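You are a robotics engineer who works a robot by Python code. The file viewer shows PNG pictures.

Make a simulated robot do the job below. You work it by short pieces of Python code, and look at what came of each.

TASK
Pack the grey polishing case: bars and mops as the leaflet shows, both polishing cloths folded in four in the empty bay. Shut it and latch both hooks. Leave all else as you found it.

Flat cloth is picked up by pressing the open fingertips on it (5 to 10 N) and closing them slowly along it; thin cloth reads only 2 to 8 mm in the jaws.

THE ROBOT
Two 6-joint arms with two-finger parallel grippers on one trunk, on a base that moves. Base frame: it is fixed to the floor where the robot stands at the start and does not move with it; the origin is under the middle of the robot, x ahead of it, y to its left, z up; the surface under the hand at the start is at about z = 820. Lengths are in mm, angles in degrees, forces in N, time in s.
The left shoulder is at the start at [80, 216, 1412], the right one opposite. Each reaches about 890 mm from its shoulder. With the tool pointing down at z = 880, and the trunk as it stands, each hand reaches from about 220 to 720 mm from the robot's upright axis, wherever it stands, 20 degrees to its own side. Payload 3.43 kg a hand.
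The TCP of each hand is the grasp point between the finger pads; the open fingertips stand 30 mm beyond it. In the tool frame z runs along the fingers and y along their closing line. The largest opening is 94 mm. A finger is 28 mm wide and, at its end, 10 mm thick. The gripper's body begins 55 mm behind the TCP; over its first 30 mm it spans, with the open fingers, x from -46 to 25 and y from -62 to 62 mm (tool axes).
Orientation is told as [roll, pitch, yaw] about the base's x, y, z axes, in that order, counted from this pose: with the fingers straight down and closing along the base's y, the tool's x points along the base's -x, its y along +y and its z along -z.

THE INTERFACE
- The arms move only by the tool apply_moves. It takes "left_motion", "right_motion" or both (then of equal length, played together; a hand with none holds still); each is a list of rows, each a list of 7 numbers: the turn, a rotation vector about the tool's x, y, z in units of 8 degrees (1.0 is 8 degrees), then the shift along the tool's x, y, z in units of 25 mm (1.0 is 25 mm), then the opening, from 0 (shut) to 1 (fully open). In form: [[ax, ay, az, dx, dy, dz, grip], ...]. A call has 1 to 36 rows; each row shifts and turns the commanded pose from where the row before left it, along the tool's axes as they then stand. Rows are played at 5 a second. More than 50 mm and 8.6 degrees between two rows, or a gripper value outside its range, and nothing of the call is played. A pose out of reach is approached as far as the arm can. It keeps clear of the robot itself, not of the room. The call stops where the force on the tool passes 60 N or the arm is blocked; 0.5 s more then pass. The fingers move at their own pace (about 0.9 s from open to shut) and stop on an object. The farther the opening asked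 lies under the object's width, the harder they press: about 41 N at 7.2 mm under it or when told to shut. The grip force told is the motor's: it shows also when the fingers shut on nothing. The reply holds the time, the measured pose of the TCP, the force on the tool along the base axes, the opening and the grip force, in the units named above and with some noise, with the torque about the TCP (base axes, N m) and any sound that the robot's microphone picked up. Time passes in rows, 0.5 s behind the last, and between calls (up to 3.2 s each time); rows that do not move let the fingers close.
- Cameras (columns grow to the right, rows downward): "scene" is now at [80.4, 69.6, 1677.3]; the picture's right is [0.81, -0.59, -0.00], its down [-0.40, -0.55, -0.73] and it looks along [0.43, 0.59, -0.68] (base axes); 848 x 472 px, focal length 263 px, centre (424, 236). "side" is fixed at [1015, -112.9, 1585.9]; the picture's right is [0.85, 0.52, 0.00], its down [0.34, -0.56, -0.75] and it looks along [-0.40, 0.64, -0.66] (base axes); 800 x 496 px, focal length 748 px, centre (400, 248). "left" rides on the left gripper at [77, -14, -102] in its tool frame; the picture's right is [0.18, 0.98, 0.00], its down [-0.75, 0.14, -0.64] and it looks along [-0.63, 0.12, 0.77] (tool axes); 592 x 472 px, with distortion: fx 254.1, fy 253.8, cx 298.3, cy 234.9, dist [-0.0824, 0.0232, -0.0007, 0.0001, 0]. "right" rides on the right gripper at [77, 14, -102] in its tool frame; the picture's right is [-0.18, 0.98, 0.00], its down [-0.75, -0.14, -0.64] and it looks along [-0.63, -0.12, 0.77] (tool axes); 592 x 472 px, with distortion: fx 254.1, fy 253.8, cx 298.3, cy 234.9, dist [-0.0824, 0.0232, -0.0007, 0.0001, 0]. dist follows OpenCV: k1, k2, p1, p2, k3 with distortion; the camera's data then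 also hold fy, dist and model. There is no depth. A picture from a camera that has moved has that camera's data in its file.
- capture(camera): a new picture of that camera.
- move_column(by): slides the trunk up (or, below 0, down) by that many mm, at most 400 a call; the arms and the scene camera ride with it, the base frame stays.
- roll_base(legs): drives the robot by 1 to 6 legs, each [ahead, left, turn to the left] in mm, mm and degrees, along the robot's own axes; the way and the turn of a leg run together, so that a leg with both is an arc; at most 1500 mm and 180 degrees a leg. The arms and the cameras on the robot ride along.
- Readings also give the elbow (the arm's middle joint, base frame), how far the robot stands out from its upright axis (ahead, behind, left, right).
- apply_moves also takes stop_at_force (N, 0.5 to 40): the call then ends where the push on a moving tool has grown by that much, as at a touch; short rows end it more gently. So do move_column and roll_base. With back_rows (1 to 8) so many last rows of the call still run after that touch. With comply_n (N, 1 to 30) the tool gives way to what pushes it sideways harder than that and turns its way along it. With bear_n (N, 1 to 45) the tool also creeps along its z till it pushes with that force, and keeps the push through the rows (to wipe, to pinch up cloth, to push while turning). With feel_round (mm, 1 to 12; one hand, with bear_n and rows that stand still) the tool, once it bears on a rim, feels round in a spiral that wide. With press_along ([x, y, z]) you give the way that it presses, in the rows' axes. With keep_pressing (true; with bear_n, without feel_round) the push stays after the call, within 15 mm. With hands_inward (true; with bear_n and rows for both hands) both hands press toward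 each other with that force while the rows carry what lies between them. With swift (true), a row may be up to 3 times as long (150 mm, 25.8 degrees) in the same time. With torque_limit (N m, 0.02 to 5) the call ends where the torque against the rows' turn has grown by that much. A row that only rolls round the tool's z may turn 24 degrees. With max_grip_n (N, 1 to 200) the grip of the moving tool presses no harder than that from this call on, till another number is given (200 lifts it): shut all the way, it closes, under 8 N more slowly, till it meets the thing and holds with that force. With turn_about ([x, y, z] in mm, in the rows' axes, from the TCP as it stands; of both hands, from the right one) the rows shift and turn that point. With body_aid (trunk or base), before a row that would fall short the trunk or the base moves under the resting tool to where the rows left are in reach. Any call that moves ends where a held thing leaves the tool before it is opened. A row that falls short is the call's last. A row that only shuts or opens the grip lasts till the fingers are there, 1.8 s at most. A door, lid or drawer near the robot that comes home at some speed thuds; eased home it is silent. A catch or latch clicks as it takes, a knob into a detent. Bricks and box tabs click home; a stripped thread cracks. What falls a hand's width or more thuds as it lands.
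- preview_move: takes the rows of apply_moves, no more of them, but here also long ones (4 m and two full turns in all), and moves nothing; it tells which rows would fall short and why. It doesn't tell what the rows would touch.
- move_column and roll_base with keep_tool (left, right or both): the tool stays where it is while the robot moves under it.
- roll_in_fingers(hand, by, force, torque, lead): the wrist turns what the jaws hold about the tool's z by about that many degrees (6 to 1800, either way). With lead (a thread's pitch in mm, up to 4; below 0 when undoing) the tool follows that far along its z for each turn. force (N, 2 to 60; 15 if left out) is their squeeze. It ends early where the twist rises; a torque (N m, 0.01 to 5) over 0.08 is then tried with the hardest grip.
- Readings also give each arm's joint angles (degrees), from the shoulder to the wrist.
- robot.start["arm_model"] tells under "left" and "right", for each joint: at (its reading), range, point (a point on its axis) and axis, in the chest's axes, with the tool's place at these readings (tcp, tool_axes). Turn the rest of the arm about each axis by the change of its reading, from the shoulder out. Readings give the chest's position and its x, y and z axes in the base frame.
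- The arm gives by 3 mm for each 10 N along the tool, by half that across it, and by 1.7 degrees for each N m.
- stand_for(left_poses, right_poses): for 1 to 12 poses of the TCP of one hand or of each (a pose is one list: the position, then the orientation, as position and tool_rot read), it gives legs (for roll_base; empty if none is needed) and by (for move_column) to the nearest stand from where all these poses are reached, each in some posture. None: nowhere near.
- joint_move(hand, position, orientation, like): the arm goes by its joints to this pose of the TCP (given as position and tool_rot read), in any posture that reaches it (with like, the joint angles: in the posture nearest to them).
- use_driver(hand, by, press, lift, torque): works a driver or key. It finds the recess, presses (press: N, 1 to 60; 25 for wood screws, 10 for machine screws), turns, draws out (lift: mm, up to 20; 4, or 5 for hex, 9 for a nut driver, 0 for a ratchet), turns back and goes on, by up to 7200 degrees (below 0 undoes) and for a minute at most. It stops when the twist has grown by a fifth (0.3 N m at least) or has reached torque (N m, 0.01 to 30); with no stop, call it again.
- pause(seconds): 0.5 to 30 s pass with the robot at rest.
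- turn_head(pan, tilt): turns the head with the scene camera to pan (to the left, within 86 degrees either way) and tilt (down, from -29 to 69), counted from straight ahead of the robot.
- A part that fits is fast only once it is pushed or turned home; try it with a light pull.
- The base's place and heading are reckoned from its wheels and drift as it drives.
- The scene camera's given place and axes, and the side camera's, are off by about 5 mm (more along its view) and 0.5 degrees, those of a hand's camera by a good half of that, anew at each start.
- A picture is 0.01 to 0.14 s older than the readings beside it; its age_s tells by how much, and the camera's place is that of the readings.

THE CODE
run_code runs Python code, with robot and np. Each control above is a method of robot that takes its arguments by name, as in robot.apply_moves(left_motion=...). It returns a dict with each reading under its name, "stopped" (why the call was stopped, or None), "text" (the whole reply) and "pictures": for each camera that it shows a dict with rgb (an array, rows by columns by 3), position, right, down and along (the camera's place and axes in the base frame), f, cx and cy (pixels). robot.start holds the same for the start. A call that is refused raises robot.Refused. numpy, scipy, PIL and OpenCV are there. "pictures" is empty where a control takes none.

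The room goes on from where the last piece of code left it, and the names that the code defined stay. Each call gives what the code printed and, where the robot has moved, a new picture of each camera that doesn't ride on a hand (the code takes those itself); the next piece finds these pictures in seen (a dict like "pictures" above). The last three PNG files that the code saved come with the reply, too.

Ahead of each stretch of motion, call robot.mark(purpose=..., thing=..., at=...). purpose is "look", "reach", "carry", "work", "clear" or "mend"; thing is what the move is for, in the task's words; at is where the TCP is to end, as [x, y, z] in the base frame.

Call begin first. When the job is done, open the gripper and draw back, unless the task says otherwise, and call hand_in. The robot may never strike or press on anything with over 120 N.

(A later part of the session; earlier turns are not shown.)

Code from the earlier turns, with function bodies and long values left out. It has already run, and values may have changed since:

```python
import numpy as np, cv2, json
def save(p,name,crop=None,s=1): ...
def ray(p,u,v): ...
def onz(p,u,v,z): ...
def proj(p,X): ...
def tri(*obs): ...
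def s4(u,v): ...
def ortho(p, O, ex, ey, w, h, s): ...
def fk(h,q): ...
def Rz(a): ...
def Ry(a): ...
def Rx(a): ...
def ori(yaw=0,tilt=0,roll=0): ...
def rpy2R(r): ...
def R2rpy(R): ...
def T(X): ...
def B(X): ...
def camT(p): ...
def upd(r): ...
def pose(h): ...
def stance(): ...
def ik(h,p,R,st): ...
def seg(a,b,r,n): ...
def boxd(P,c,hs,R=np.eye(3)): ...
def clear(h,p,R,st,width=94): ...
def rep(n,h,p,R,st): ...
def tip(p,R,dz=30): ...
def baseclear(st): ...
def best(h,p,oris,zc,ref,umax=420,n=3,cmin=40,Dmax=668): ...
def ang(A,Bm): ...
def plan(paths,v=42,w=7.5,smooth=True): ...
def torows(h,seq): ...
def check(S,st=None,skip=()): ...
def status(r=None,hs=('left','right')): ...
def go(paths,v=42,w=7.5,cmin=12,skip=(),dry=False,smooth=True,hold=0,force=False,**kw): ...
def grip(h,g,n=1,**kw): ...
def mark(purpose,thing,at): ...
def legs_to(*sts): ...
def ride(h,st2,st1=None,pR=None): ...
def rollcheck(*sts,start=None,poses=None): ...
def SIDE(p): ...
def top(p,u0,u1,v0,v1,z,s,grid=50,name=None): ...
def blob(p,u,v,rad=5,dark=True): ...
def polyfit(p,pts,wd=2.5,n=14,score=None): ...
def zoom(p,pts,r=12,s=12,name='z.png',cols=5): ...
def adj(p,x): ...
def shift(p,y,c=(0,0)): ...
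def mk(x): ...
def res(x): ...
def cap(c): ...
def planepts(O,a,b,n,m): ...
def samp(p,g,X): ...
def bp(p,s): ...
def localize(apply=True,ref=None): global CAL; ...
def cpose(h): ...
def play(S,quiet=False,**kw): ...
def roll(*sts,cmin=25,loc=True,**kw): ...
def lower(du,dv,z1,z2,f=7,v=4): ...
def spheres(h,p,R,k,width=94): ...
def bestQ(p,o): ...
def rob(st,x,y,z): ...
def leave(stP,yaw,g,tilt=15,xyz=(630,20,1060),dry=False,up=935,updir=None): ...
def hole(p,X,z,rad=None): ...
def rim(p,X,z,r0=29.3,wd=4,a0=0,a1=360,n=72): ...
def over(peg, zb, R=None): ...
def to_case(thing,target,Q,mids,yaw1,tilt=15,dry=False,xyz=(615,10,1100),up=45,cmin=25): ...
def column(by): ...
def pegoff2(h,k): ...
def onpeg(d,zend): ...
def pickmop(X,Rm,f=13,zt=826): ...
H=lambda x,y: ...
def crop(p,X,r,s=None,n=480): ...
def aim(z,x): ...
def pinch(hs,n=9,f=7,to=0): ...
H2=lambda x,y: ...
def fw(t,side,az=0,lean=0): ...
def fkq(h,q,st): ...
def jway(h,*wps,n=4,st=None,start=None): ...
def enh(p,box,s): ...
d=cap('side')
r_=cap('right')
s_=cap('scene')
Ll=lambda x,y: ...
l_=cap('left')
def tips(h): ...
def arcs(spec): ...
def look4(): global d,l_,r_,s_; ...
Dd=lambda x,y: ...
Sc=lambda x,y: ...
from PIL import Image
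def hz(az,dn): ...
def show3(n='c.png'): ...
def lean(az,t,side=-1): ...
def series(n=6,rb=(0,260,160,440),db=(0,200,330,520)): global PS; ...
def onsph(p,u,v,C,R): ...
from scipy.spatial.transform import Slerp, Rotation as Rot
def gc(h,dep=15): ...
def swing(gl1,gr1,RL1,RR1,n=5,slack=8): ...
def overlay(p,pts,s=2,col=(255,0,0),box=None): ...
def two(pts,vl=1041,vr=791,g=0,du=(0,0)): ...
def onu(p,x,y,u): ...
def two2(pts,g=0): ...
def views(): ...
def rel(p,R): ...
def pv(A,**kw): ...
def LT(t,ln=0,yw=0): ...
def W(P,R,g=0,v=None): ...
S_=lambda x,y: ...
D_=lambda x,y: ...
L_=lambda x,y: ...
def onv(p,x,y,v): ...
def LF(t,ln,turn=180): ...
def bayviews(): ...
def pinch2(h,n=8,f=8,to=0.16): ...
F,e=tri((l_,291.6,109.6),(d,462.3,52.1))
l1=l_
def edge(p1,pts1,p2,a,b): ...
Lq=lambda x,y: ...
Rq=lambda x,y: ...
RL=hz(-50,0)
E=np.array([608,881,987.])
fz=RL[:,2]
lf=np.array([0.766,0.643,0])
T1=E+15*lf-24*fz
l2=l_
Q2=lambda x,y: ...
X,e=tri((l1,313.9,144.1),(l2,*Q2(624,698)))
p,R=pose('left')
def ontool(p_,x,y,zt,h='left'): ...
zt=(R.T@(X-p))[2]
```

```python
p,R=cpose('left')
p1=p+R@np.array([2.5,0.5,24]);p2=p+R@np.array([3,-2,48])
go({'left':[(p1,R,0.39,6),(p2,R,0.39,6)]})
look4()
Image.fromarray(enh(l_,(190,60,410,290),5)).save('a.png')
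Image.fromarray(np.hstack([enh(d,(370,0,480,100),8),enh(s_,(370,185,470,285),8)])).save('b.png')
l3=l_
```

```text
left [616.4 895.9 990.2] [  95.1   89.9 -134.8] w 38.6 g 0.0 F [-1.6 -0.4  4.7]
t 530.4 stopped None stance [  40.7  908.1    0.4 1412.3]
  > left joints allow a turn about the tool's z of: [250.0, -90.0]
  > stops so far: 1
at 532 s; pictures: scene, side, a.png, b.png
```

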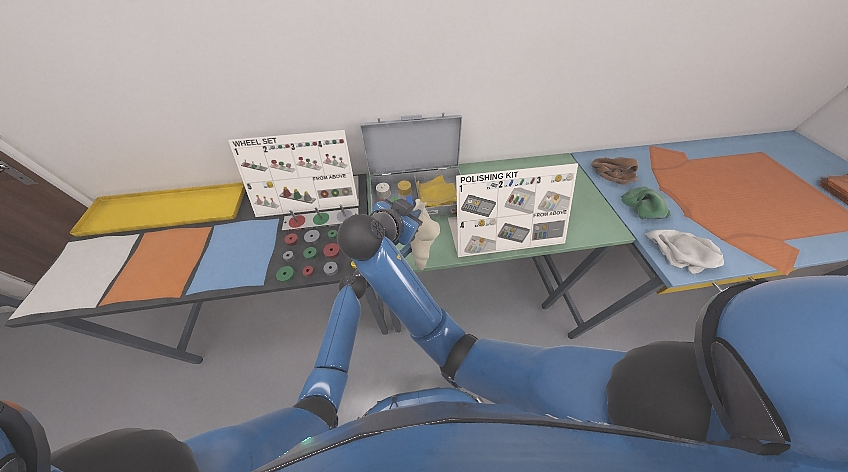

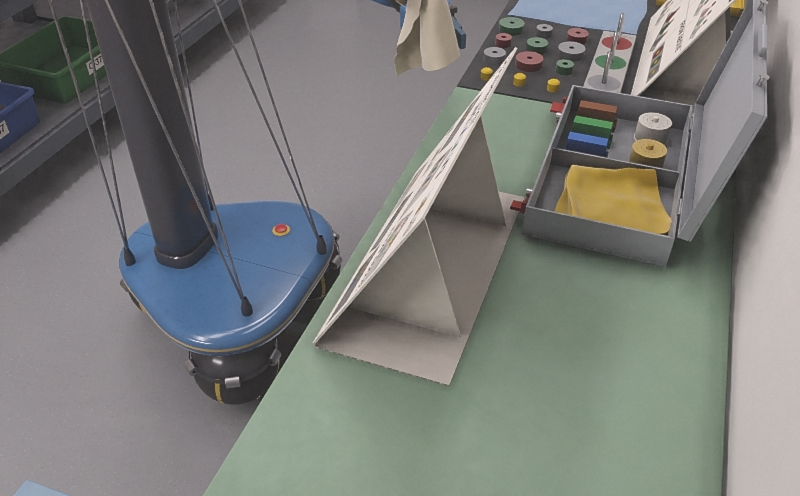

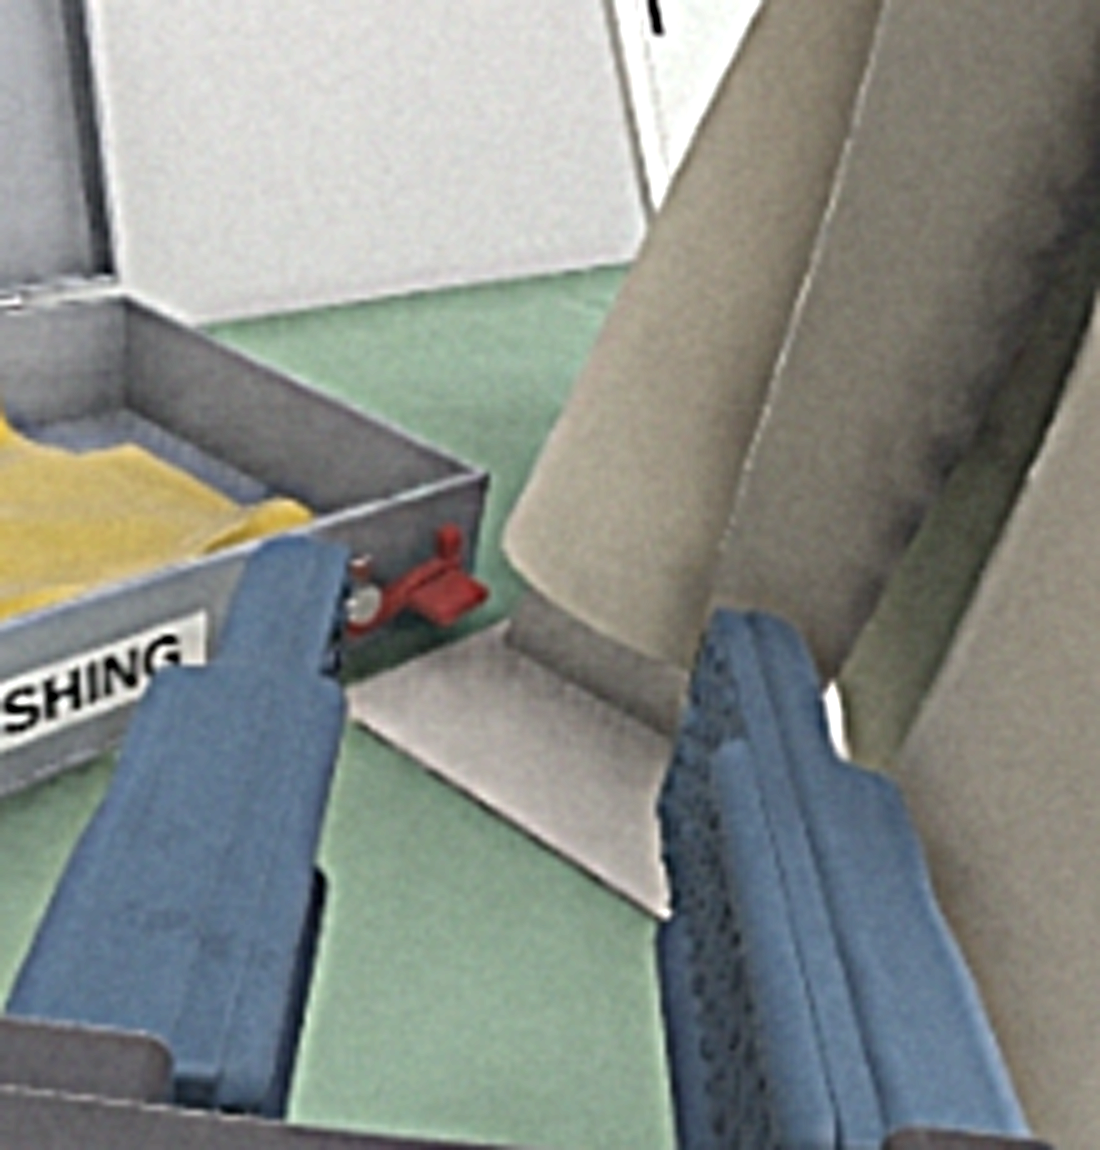

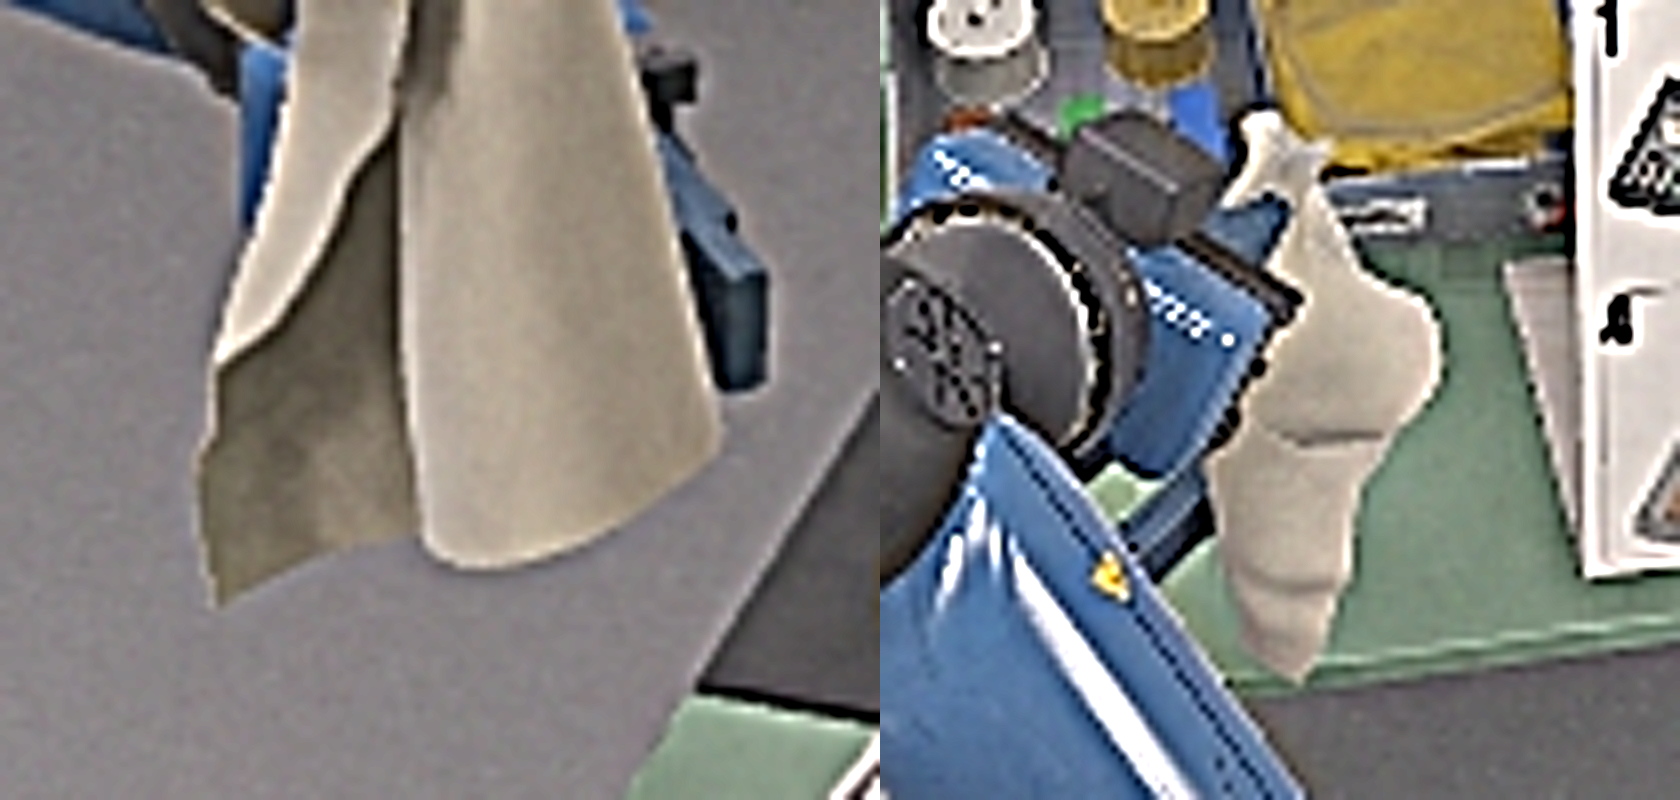

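```python
p,R=cpose('left')
mark('mend','cream polishing cloth, first corner',p+R@np.array([0,9,-4]))
go({'left':[(p+R@np.array([0,3,-12]),R,0.46,6),(p+R@np.array([0,9,-14]),R,0.58,5)]},hold=1)
look4()
Image.fromarray(enh(l_,(190,60,410,290),5)).save('a.png')
Image.fromarray(np.hstack([enh(d,(370,0,480,100),8),enh(s_,(370,185,470,285),8)])).save('b.png')
l3=l_
```

```text
left [600.4 901.2 990.7] [  70.1   89.8 -159.8] w 55.6 g 0.1 F [-0.2 -2.5  5. ]
t 534.4 stopped None stance [  40.7  908.1    0.4 1412.3]
  > left joints allow a turn about the tool's z of: [250.0, -90.0]
  > stops so far: 1
at 535 s; pictures: scene, side, a.png, b.png
```

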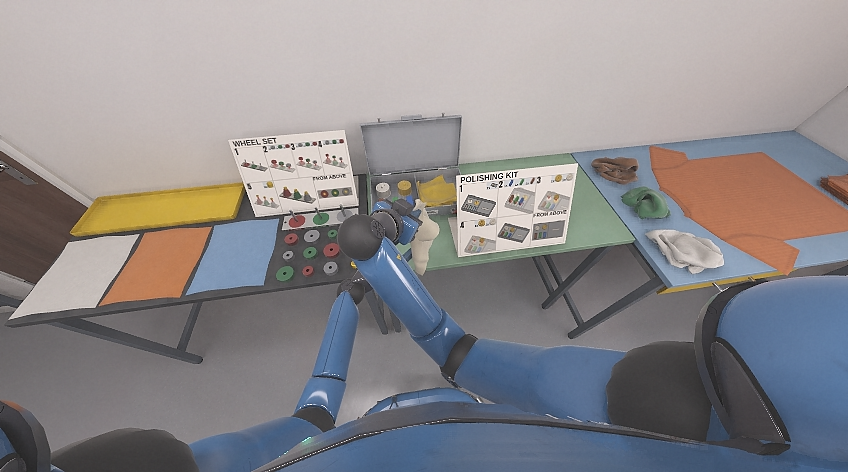

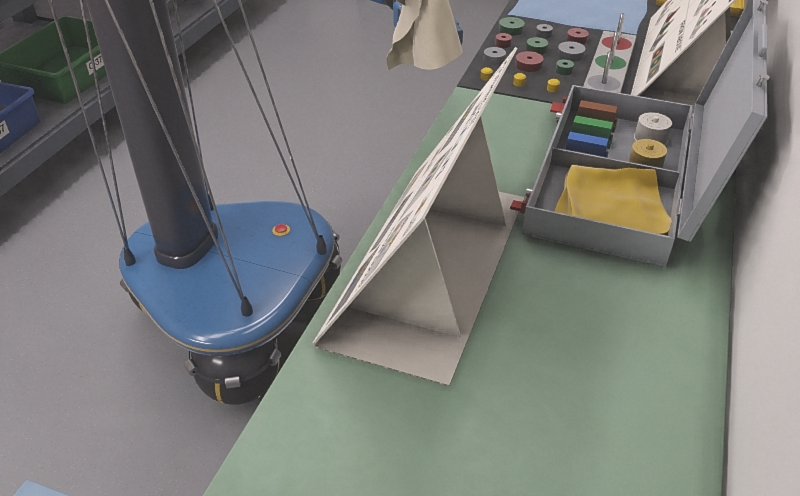

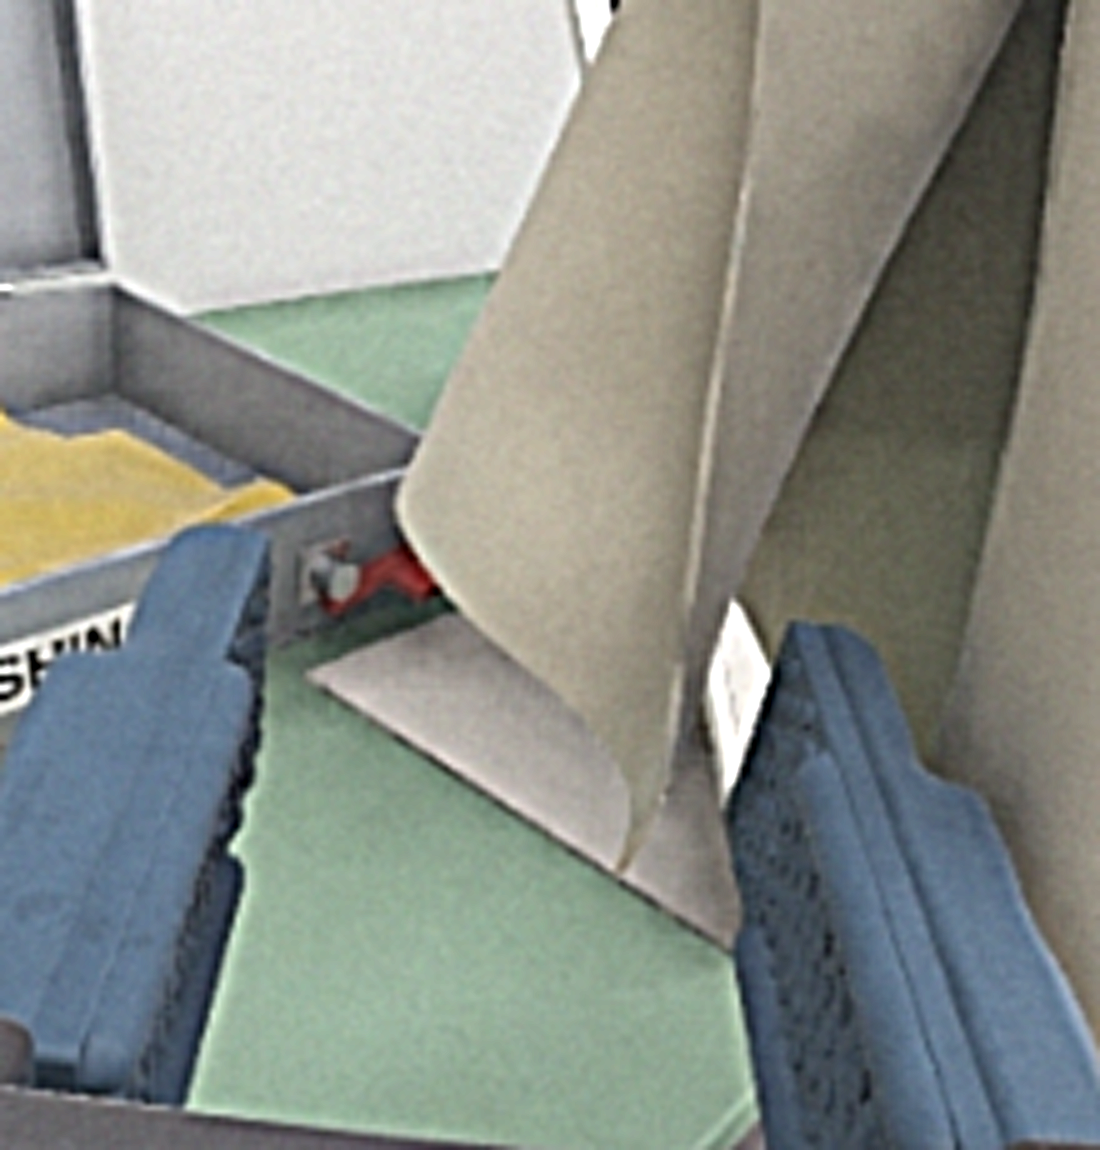

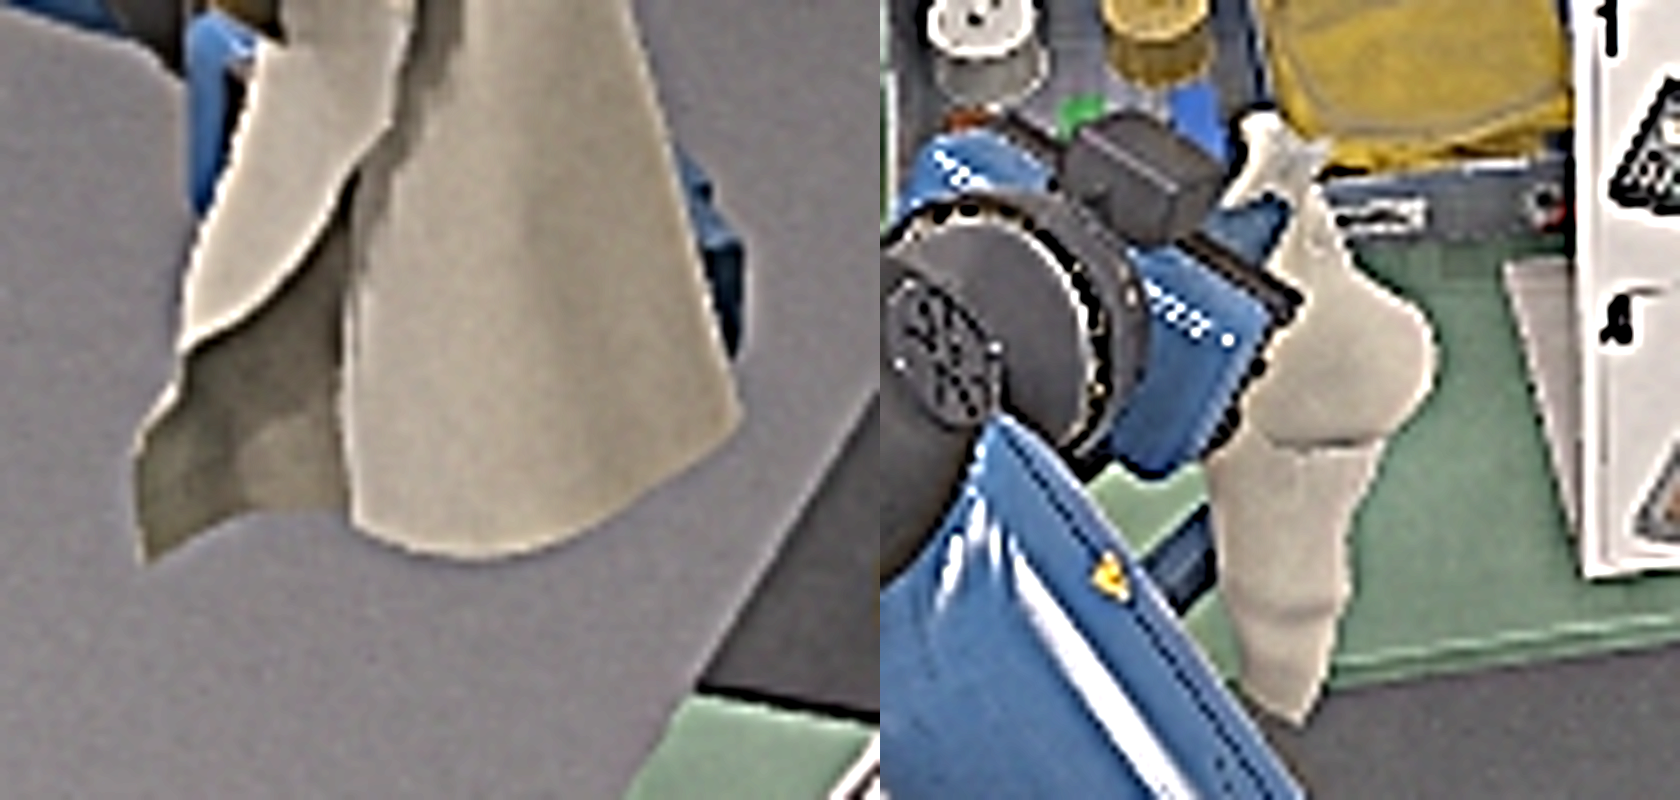

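```python
p,R=pose('left');X=onz(l_,*Q2(620,877),973.0);c=R.T@(X-p);print(X,c)
dz=float(np.clip(c[2]-0,0,24))
p,R=cpose('left');p1=p+R@np.array([-2,0,dz]);p2=p+R@np.array([-2,4,dz])
mark('reach','cream polishing cloth, first corner',p2)
go({'left':[(p1,R,0.58,6),((p1+p2)/2,R,0.38,3),(p2,R,0.2,3),(p2,R,0)]},hold=3)
look4()
Image.fromarray(enh(l_,(190,60,410,290),5)).save('a.png')
Image.fromarray(np.hstack([enh(d,(370,0,480,100),8),enh(s_,(370,185,470,285),8)])).save('b.png')
```

```text
[601.1 881.3 973. ] [-17.7  12.2  15.8]
left [608.  886.3 988. ] [  75.8   89.8 -154.1] w 2.0 g 41.4 F [-0.7 -1.4  5.5]
t 537.0 stopped None stance [  40.8  908.2    0.4 1412.3]
  > left joints allow a turn about the tool's z of: [250.0, -90.0]
  > stops so far: 1
at 538 s; pictures: scene, side, a.png, b.png
```

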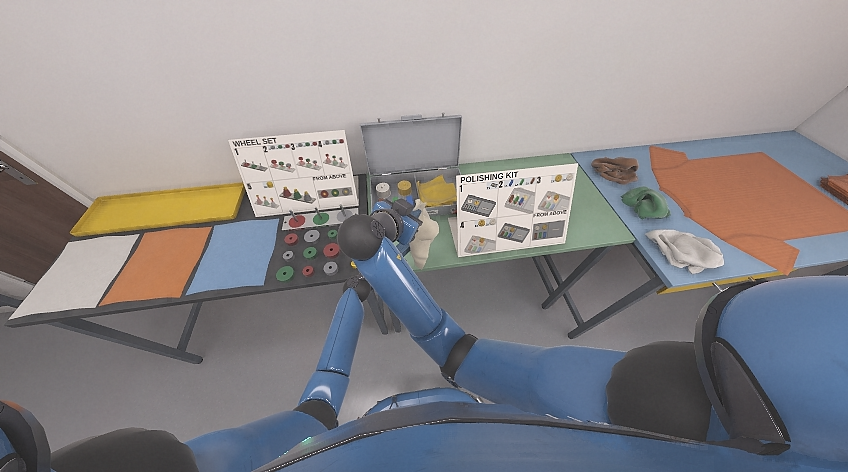

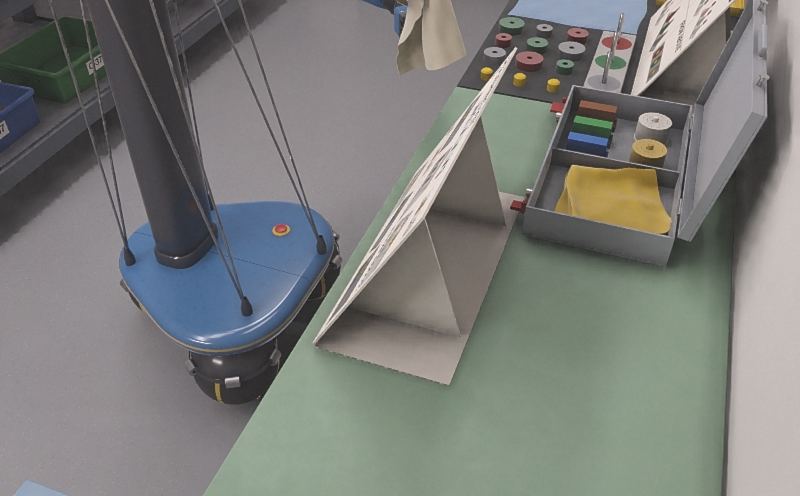

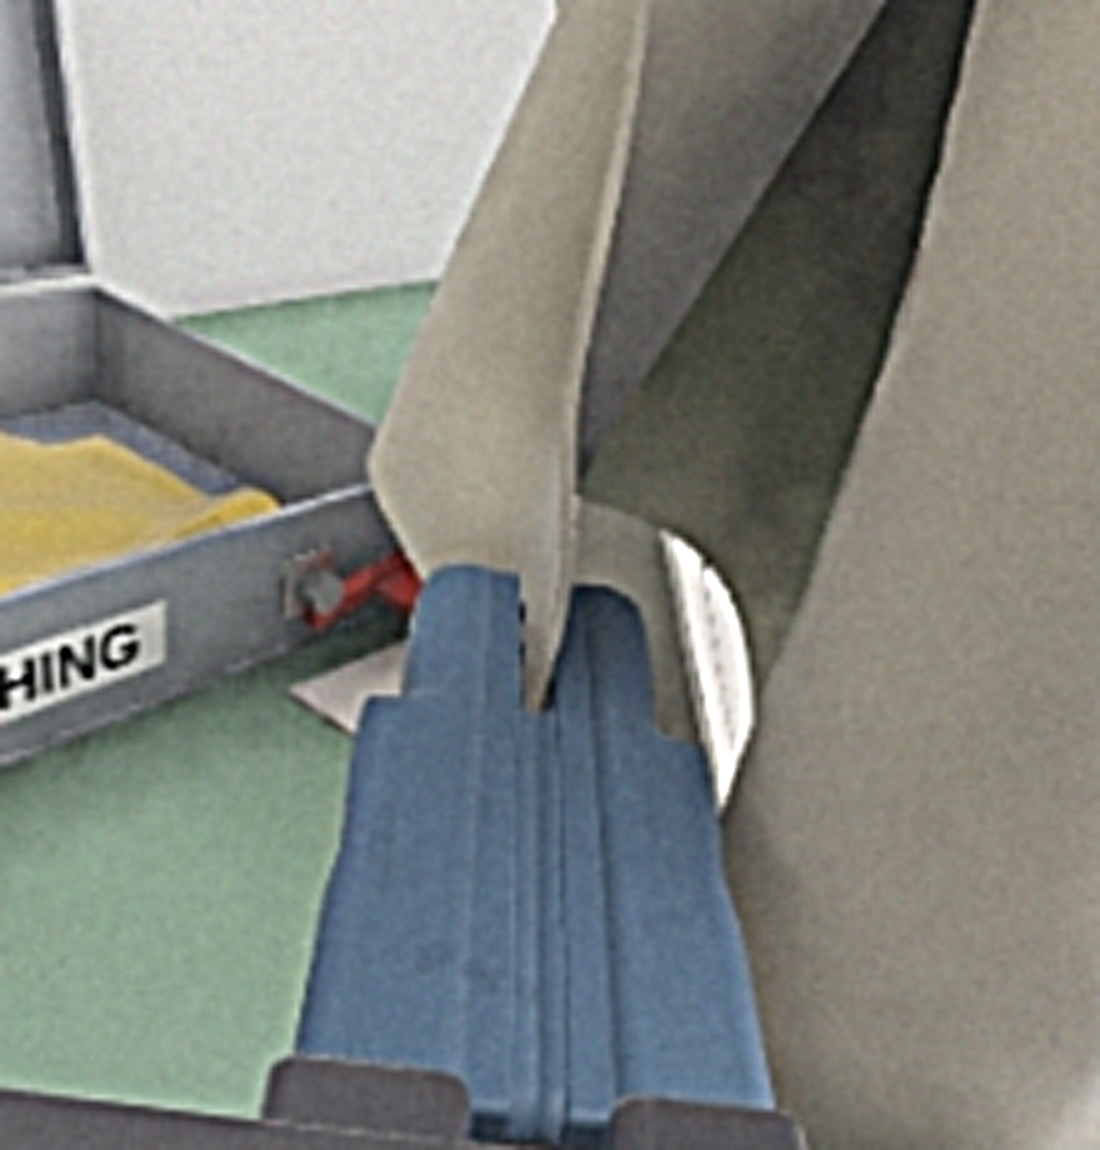

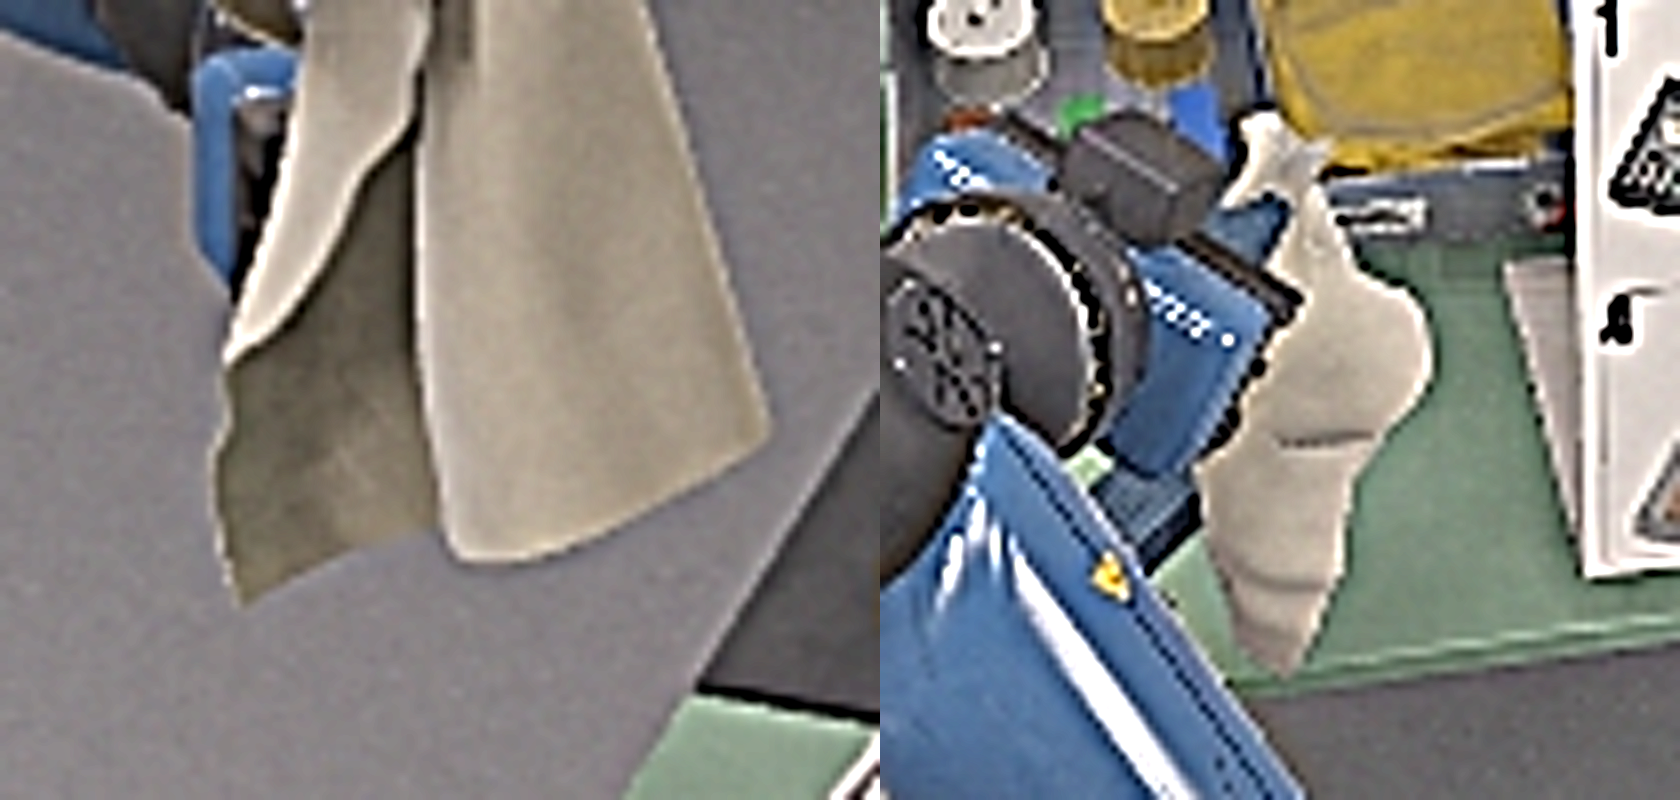

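```python
def mix(Ra,Rb,f): return Slerp([0,1],Rot.from_matrix([Ra,Rb]))(f).as_matrix()
L0=cpose('left')[1];R0=cpose('right')[1];Lm=fw(45,-1);Le=lean(28,50);Rm=fw(55,1,az=12);Re=hz(45,0)
A={'left':[W((592,905,1005),mix(L0,Lm,.2),0),W((566,945,1045),mix(L0,Lm,.5),0),W((558,985,1095),mix(L0,Lm,.85),0),W((560,985,1140),mix(Lm,Le,.3),0),W((563,970,1165),mix(Lm,Le,.7),0),W((565,960,1170),Le,0)],
   'right':[W((556,828,1160),mix(R0,Rm,.3),0),W((545,795,1130),mix(R0,Rm,.6),0),W((535,770,1090),mix(R0,Rm,.9),0.55),W((500,745,1030),mix(Rm,Re,.3),0.9),W((465,770,970),mix(Rm,Re,.7),0.95),W((445,805,930),Re,0.95)]}
for a,b in zip(A['left'],A['right']): print(np.linalg.norm(a[0]+30*a[1][:,2]-b[0]-30*b[1][:,2]))
go(A,dry=True,v=25,w=6.5);print(pv(A,v=25,w=6.5))
```

```text
176.77669529663697
173.68362041367052
216.28453481467423
270.73972741361763
296.0219586449627
309.87900864692335
check {'left': {'rows': 29, 'clear': (176, 'leaflet', 0), 'D': 553, 'bad': []}, 'right': {'rows': 29, 'clear': (183, 'leaflet', 28), 'D': 510, 'bad': []}, 'arms': 54}
right hand would fall short: row 22, 23, 24, 25, 26, 27, 28, 29 (row 22: the arm would meet the robot's body; short by 6.0 mm and 3.0 degrees; another posture of the arm reaches the last pose; with body_aid the robot looks for a place from which the rows are in reach)
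at 538 s; pictures: scene, side
```

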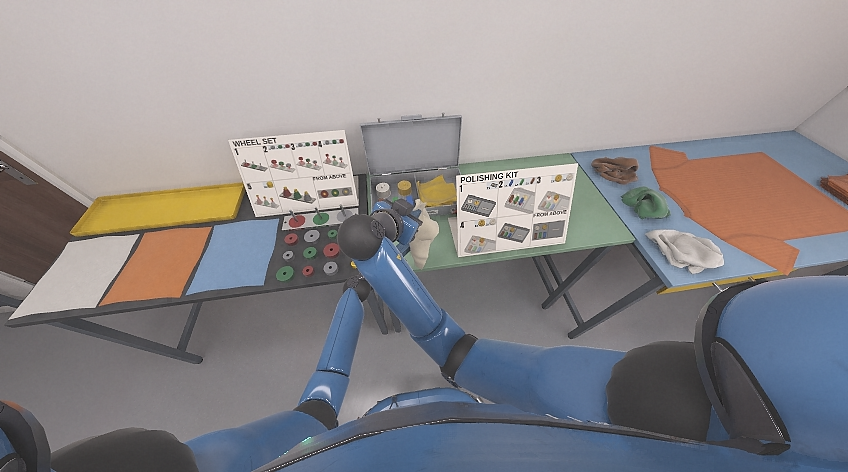

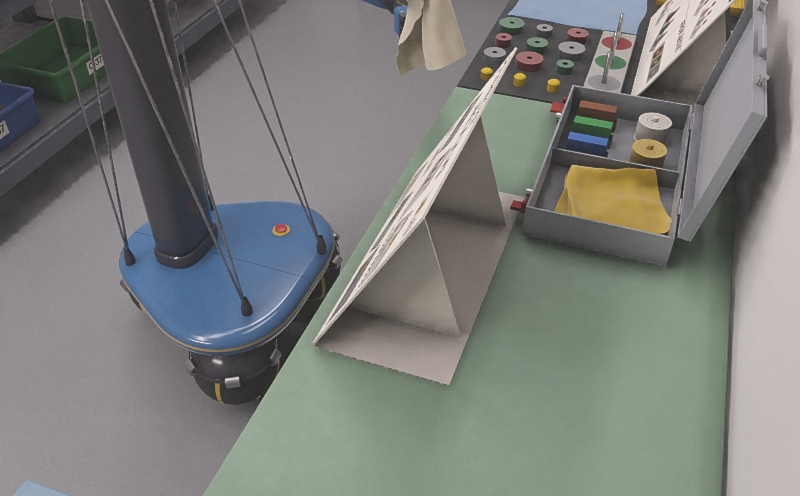

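```python
Re=hz(52,0)
A={'left':[W((592,905,1005),mix(L0,Lm,.2),0),W((566,945,1045),mix(L0,Lm,.5),0),W((558,972,1090),mix(L0,Lm,.78),0),W((560,985,1140),mix(Lm,Le,.3),0),W((563,970,1165),mix(Lm,Le,.7),0),W((565,960,1170),Le,0)],
   'right':[W((556,828,1160),mix(R0,Rm,.3),0),W((548,797,1130),mix(R0,Rm,.6),0),W((545,785,1105),mix(R0,Rm,.85),0.6),W((535,765,1040),mix(Rm,Re,.3),0.9),W((500,785,975),mix(Rm,Re,.7),0.95),W((468,815,930),Re,0.95)]}
go(A,dry=True,v=25,w=6.5);t=pv(A,v=25,w=6.5);print(t)
if t.startswith('every'):
    mark('reach','cream polishing cloth, second corner',A['right'][-1][0])
    go(A,v=25,w=6.5)
    robot.pause(seconds=2)
    series()
    show3()
```

```text
check {'left': {'rows': 29, 'clear': (176, 'leaflet', 0), 'D': 553, 'bad': []}, 'right': {'rows': 29, 'clear': (162, 'leaflet', 24), 'D': 527, 'bad': []}, 'arms': 46}
every row is in reach
left [ 543.6  948.5 1190.1] [  0.1 -50.   28. ] w 2.0 g 41.0 F [-1.8 -0.4  0.7]
right [449.1 790.3 929.9] [-88.9  89.9 143.2] w 87.6 g 0.0 F [ 1.7 -0.5  0.8]
t 543.9 stopped None stance [  40.8  908.     0.4 1412.3]
  > left joints allow a turn about the tool's z of: [200.0, -130.0]
  > right joints allow a turn about the tool's z of: [100.0, -240.0]
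  > stops so far: 1
at 552 s; pictures: scene, side, a.png, c.png
```

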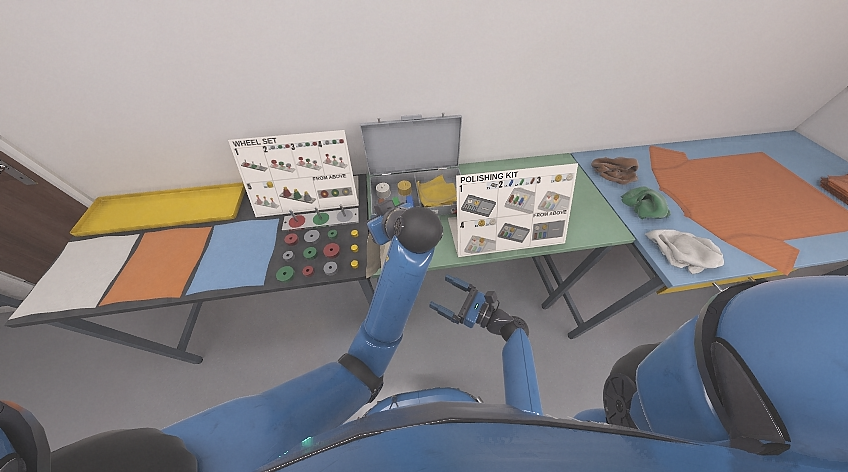

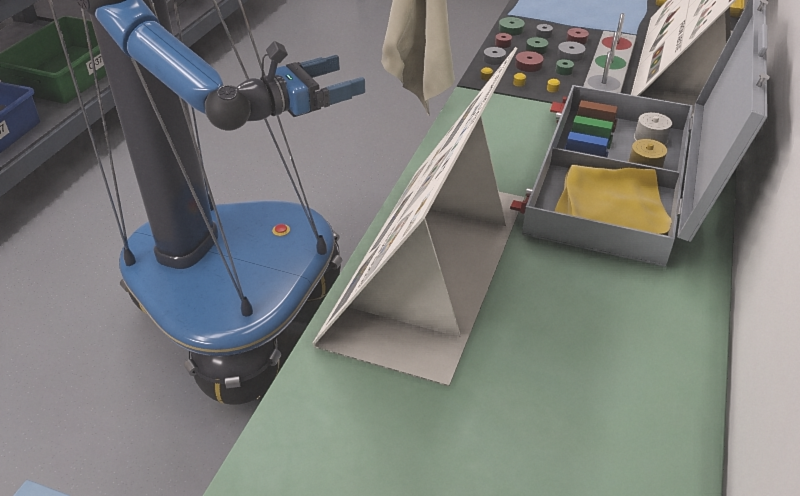

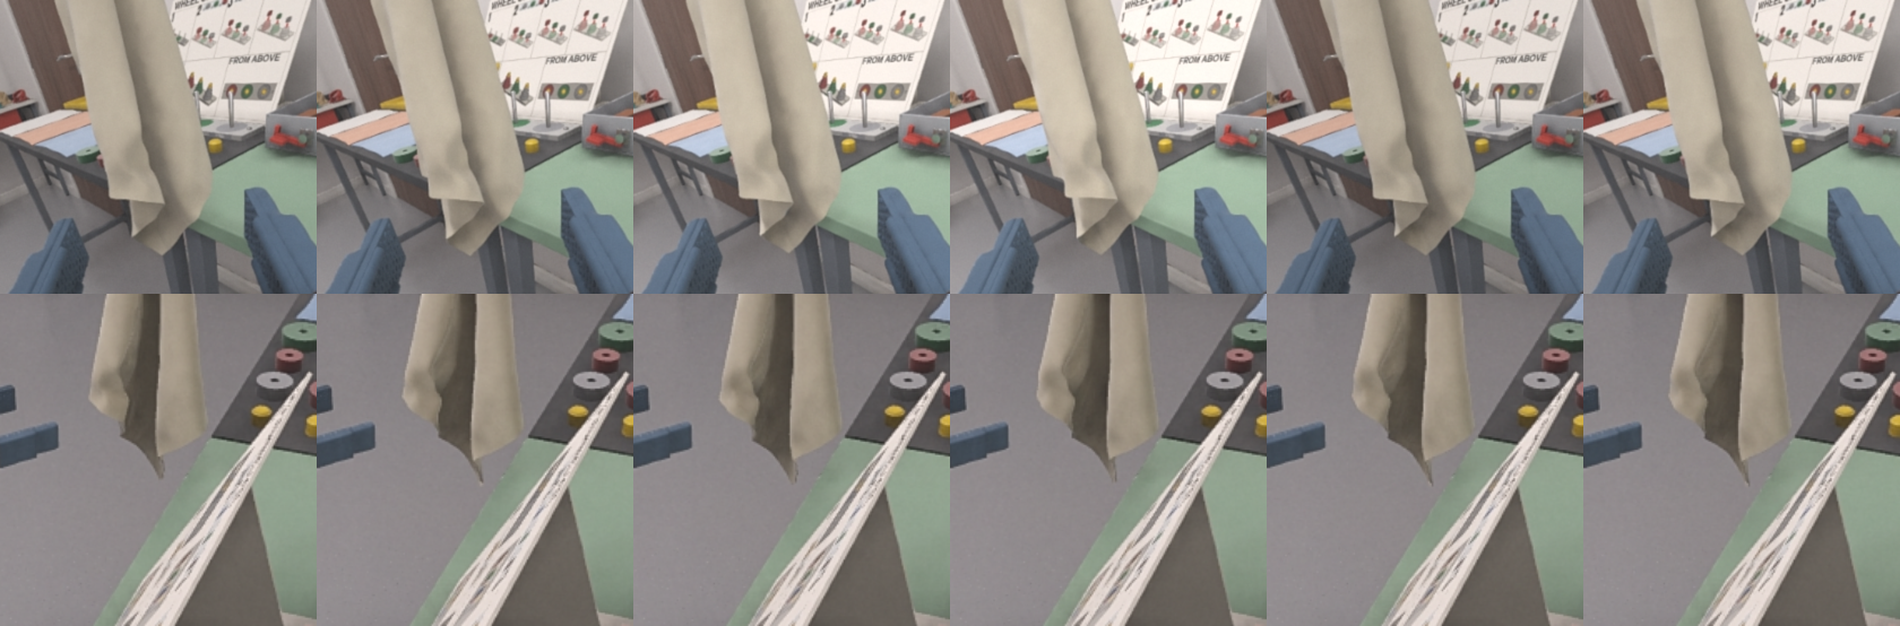

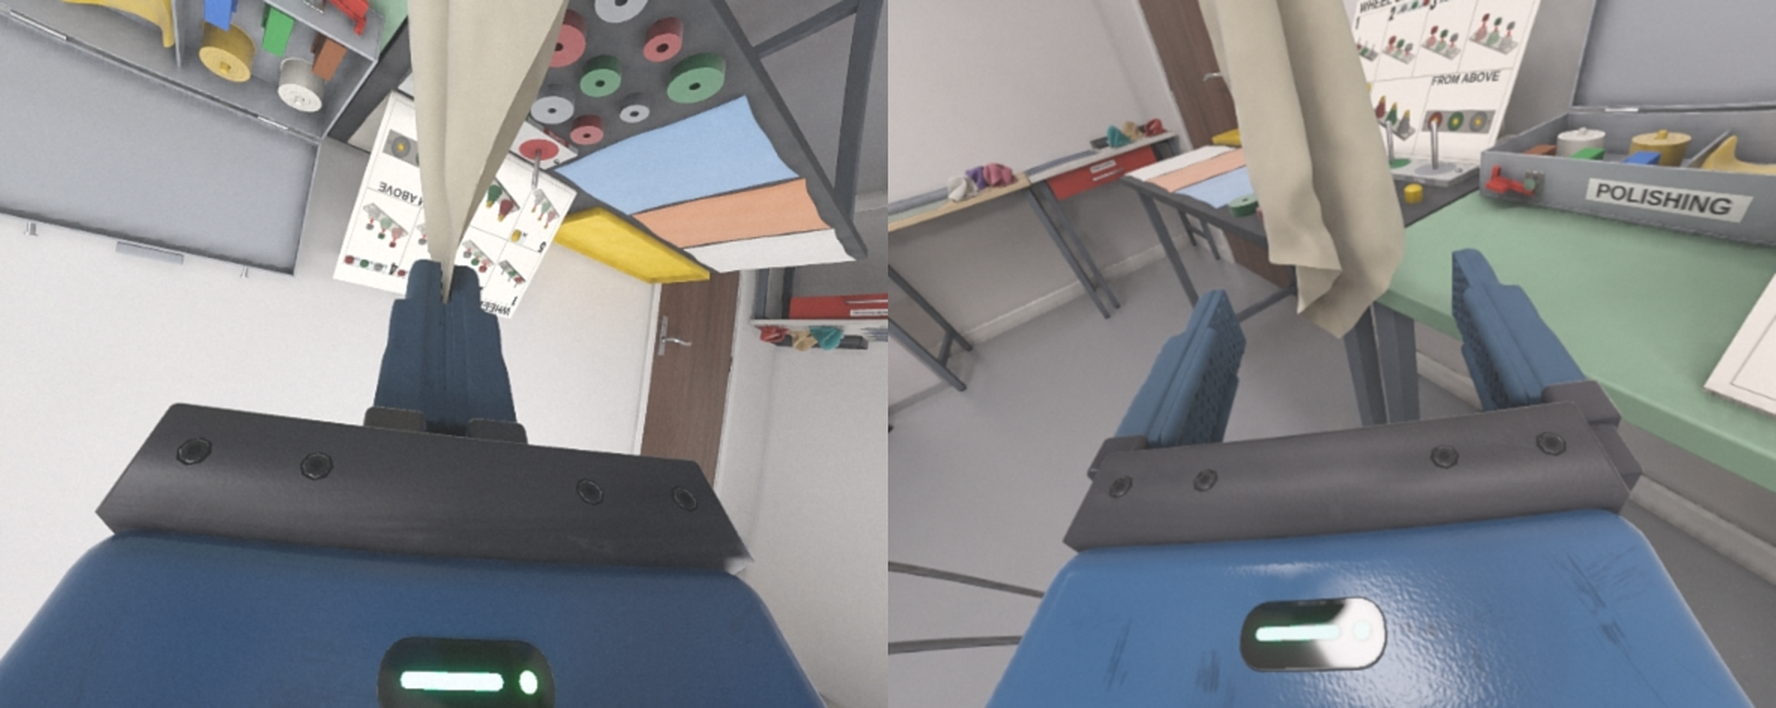

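```python
look4()
Image.fromarray(np.hstack([enh(r_,(200,0,370,240),4),enh(d,(365,0,475,120),8)])).save('a.png')
Image.fromarray(np.hstack([enh(l_,(250,0,400,220),4),enh(s_,(345,215,425,295),11)])).save('b.png')
```

```text
at 552 s; pictures: a.png, b.png
```

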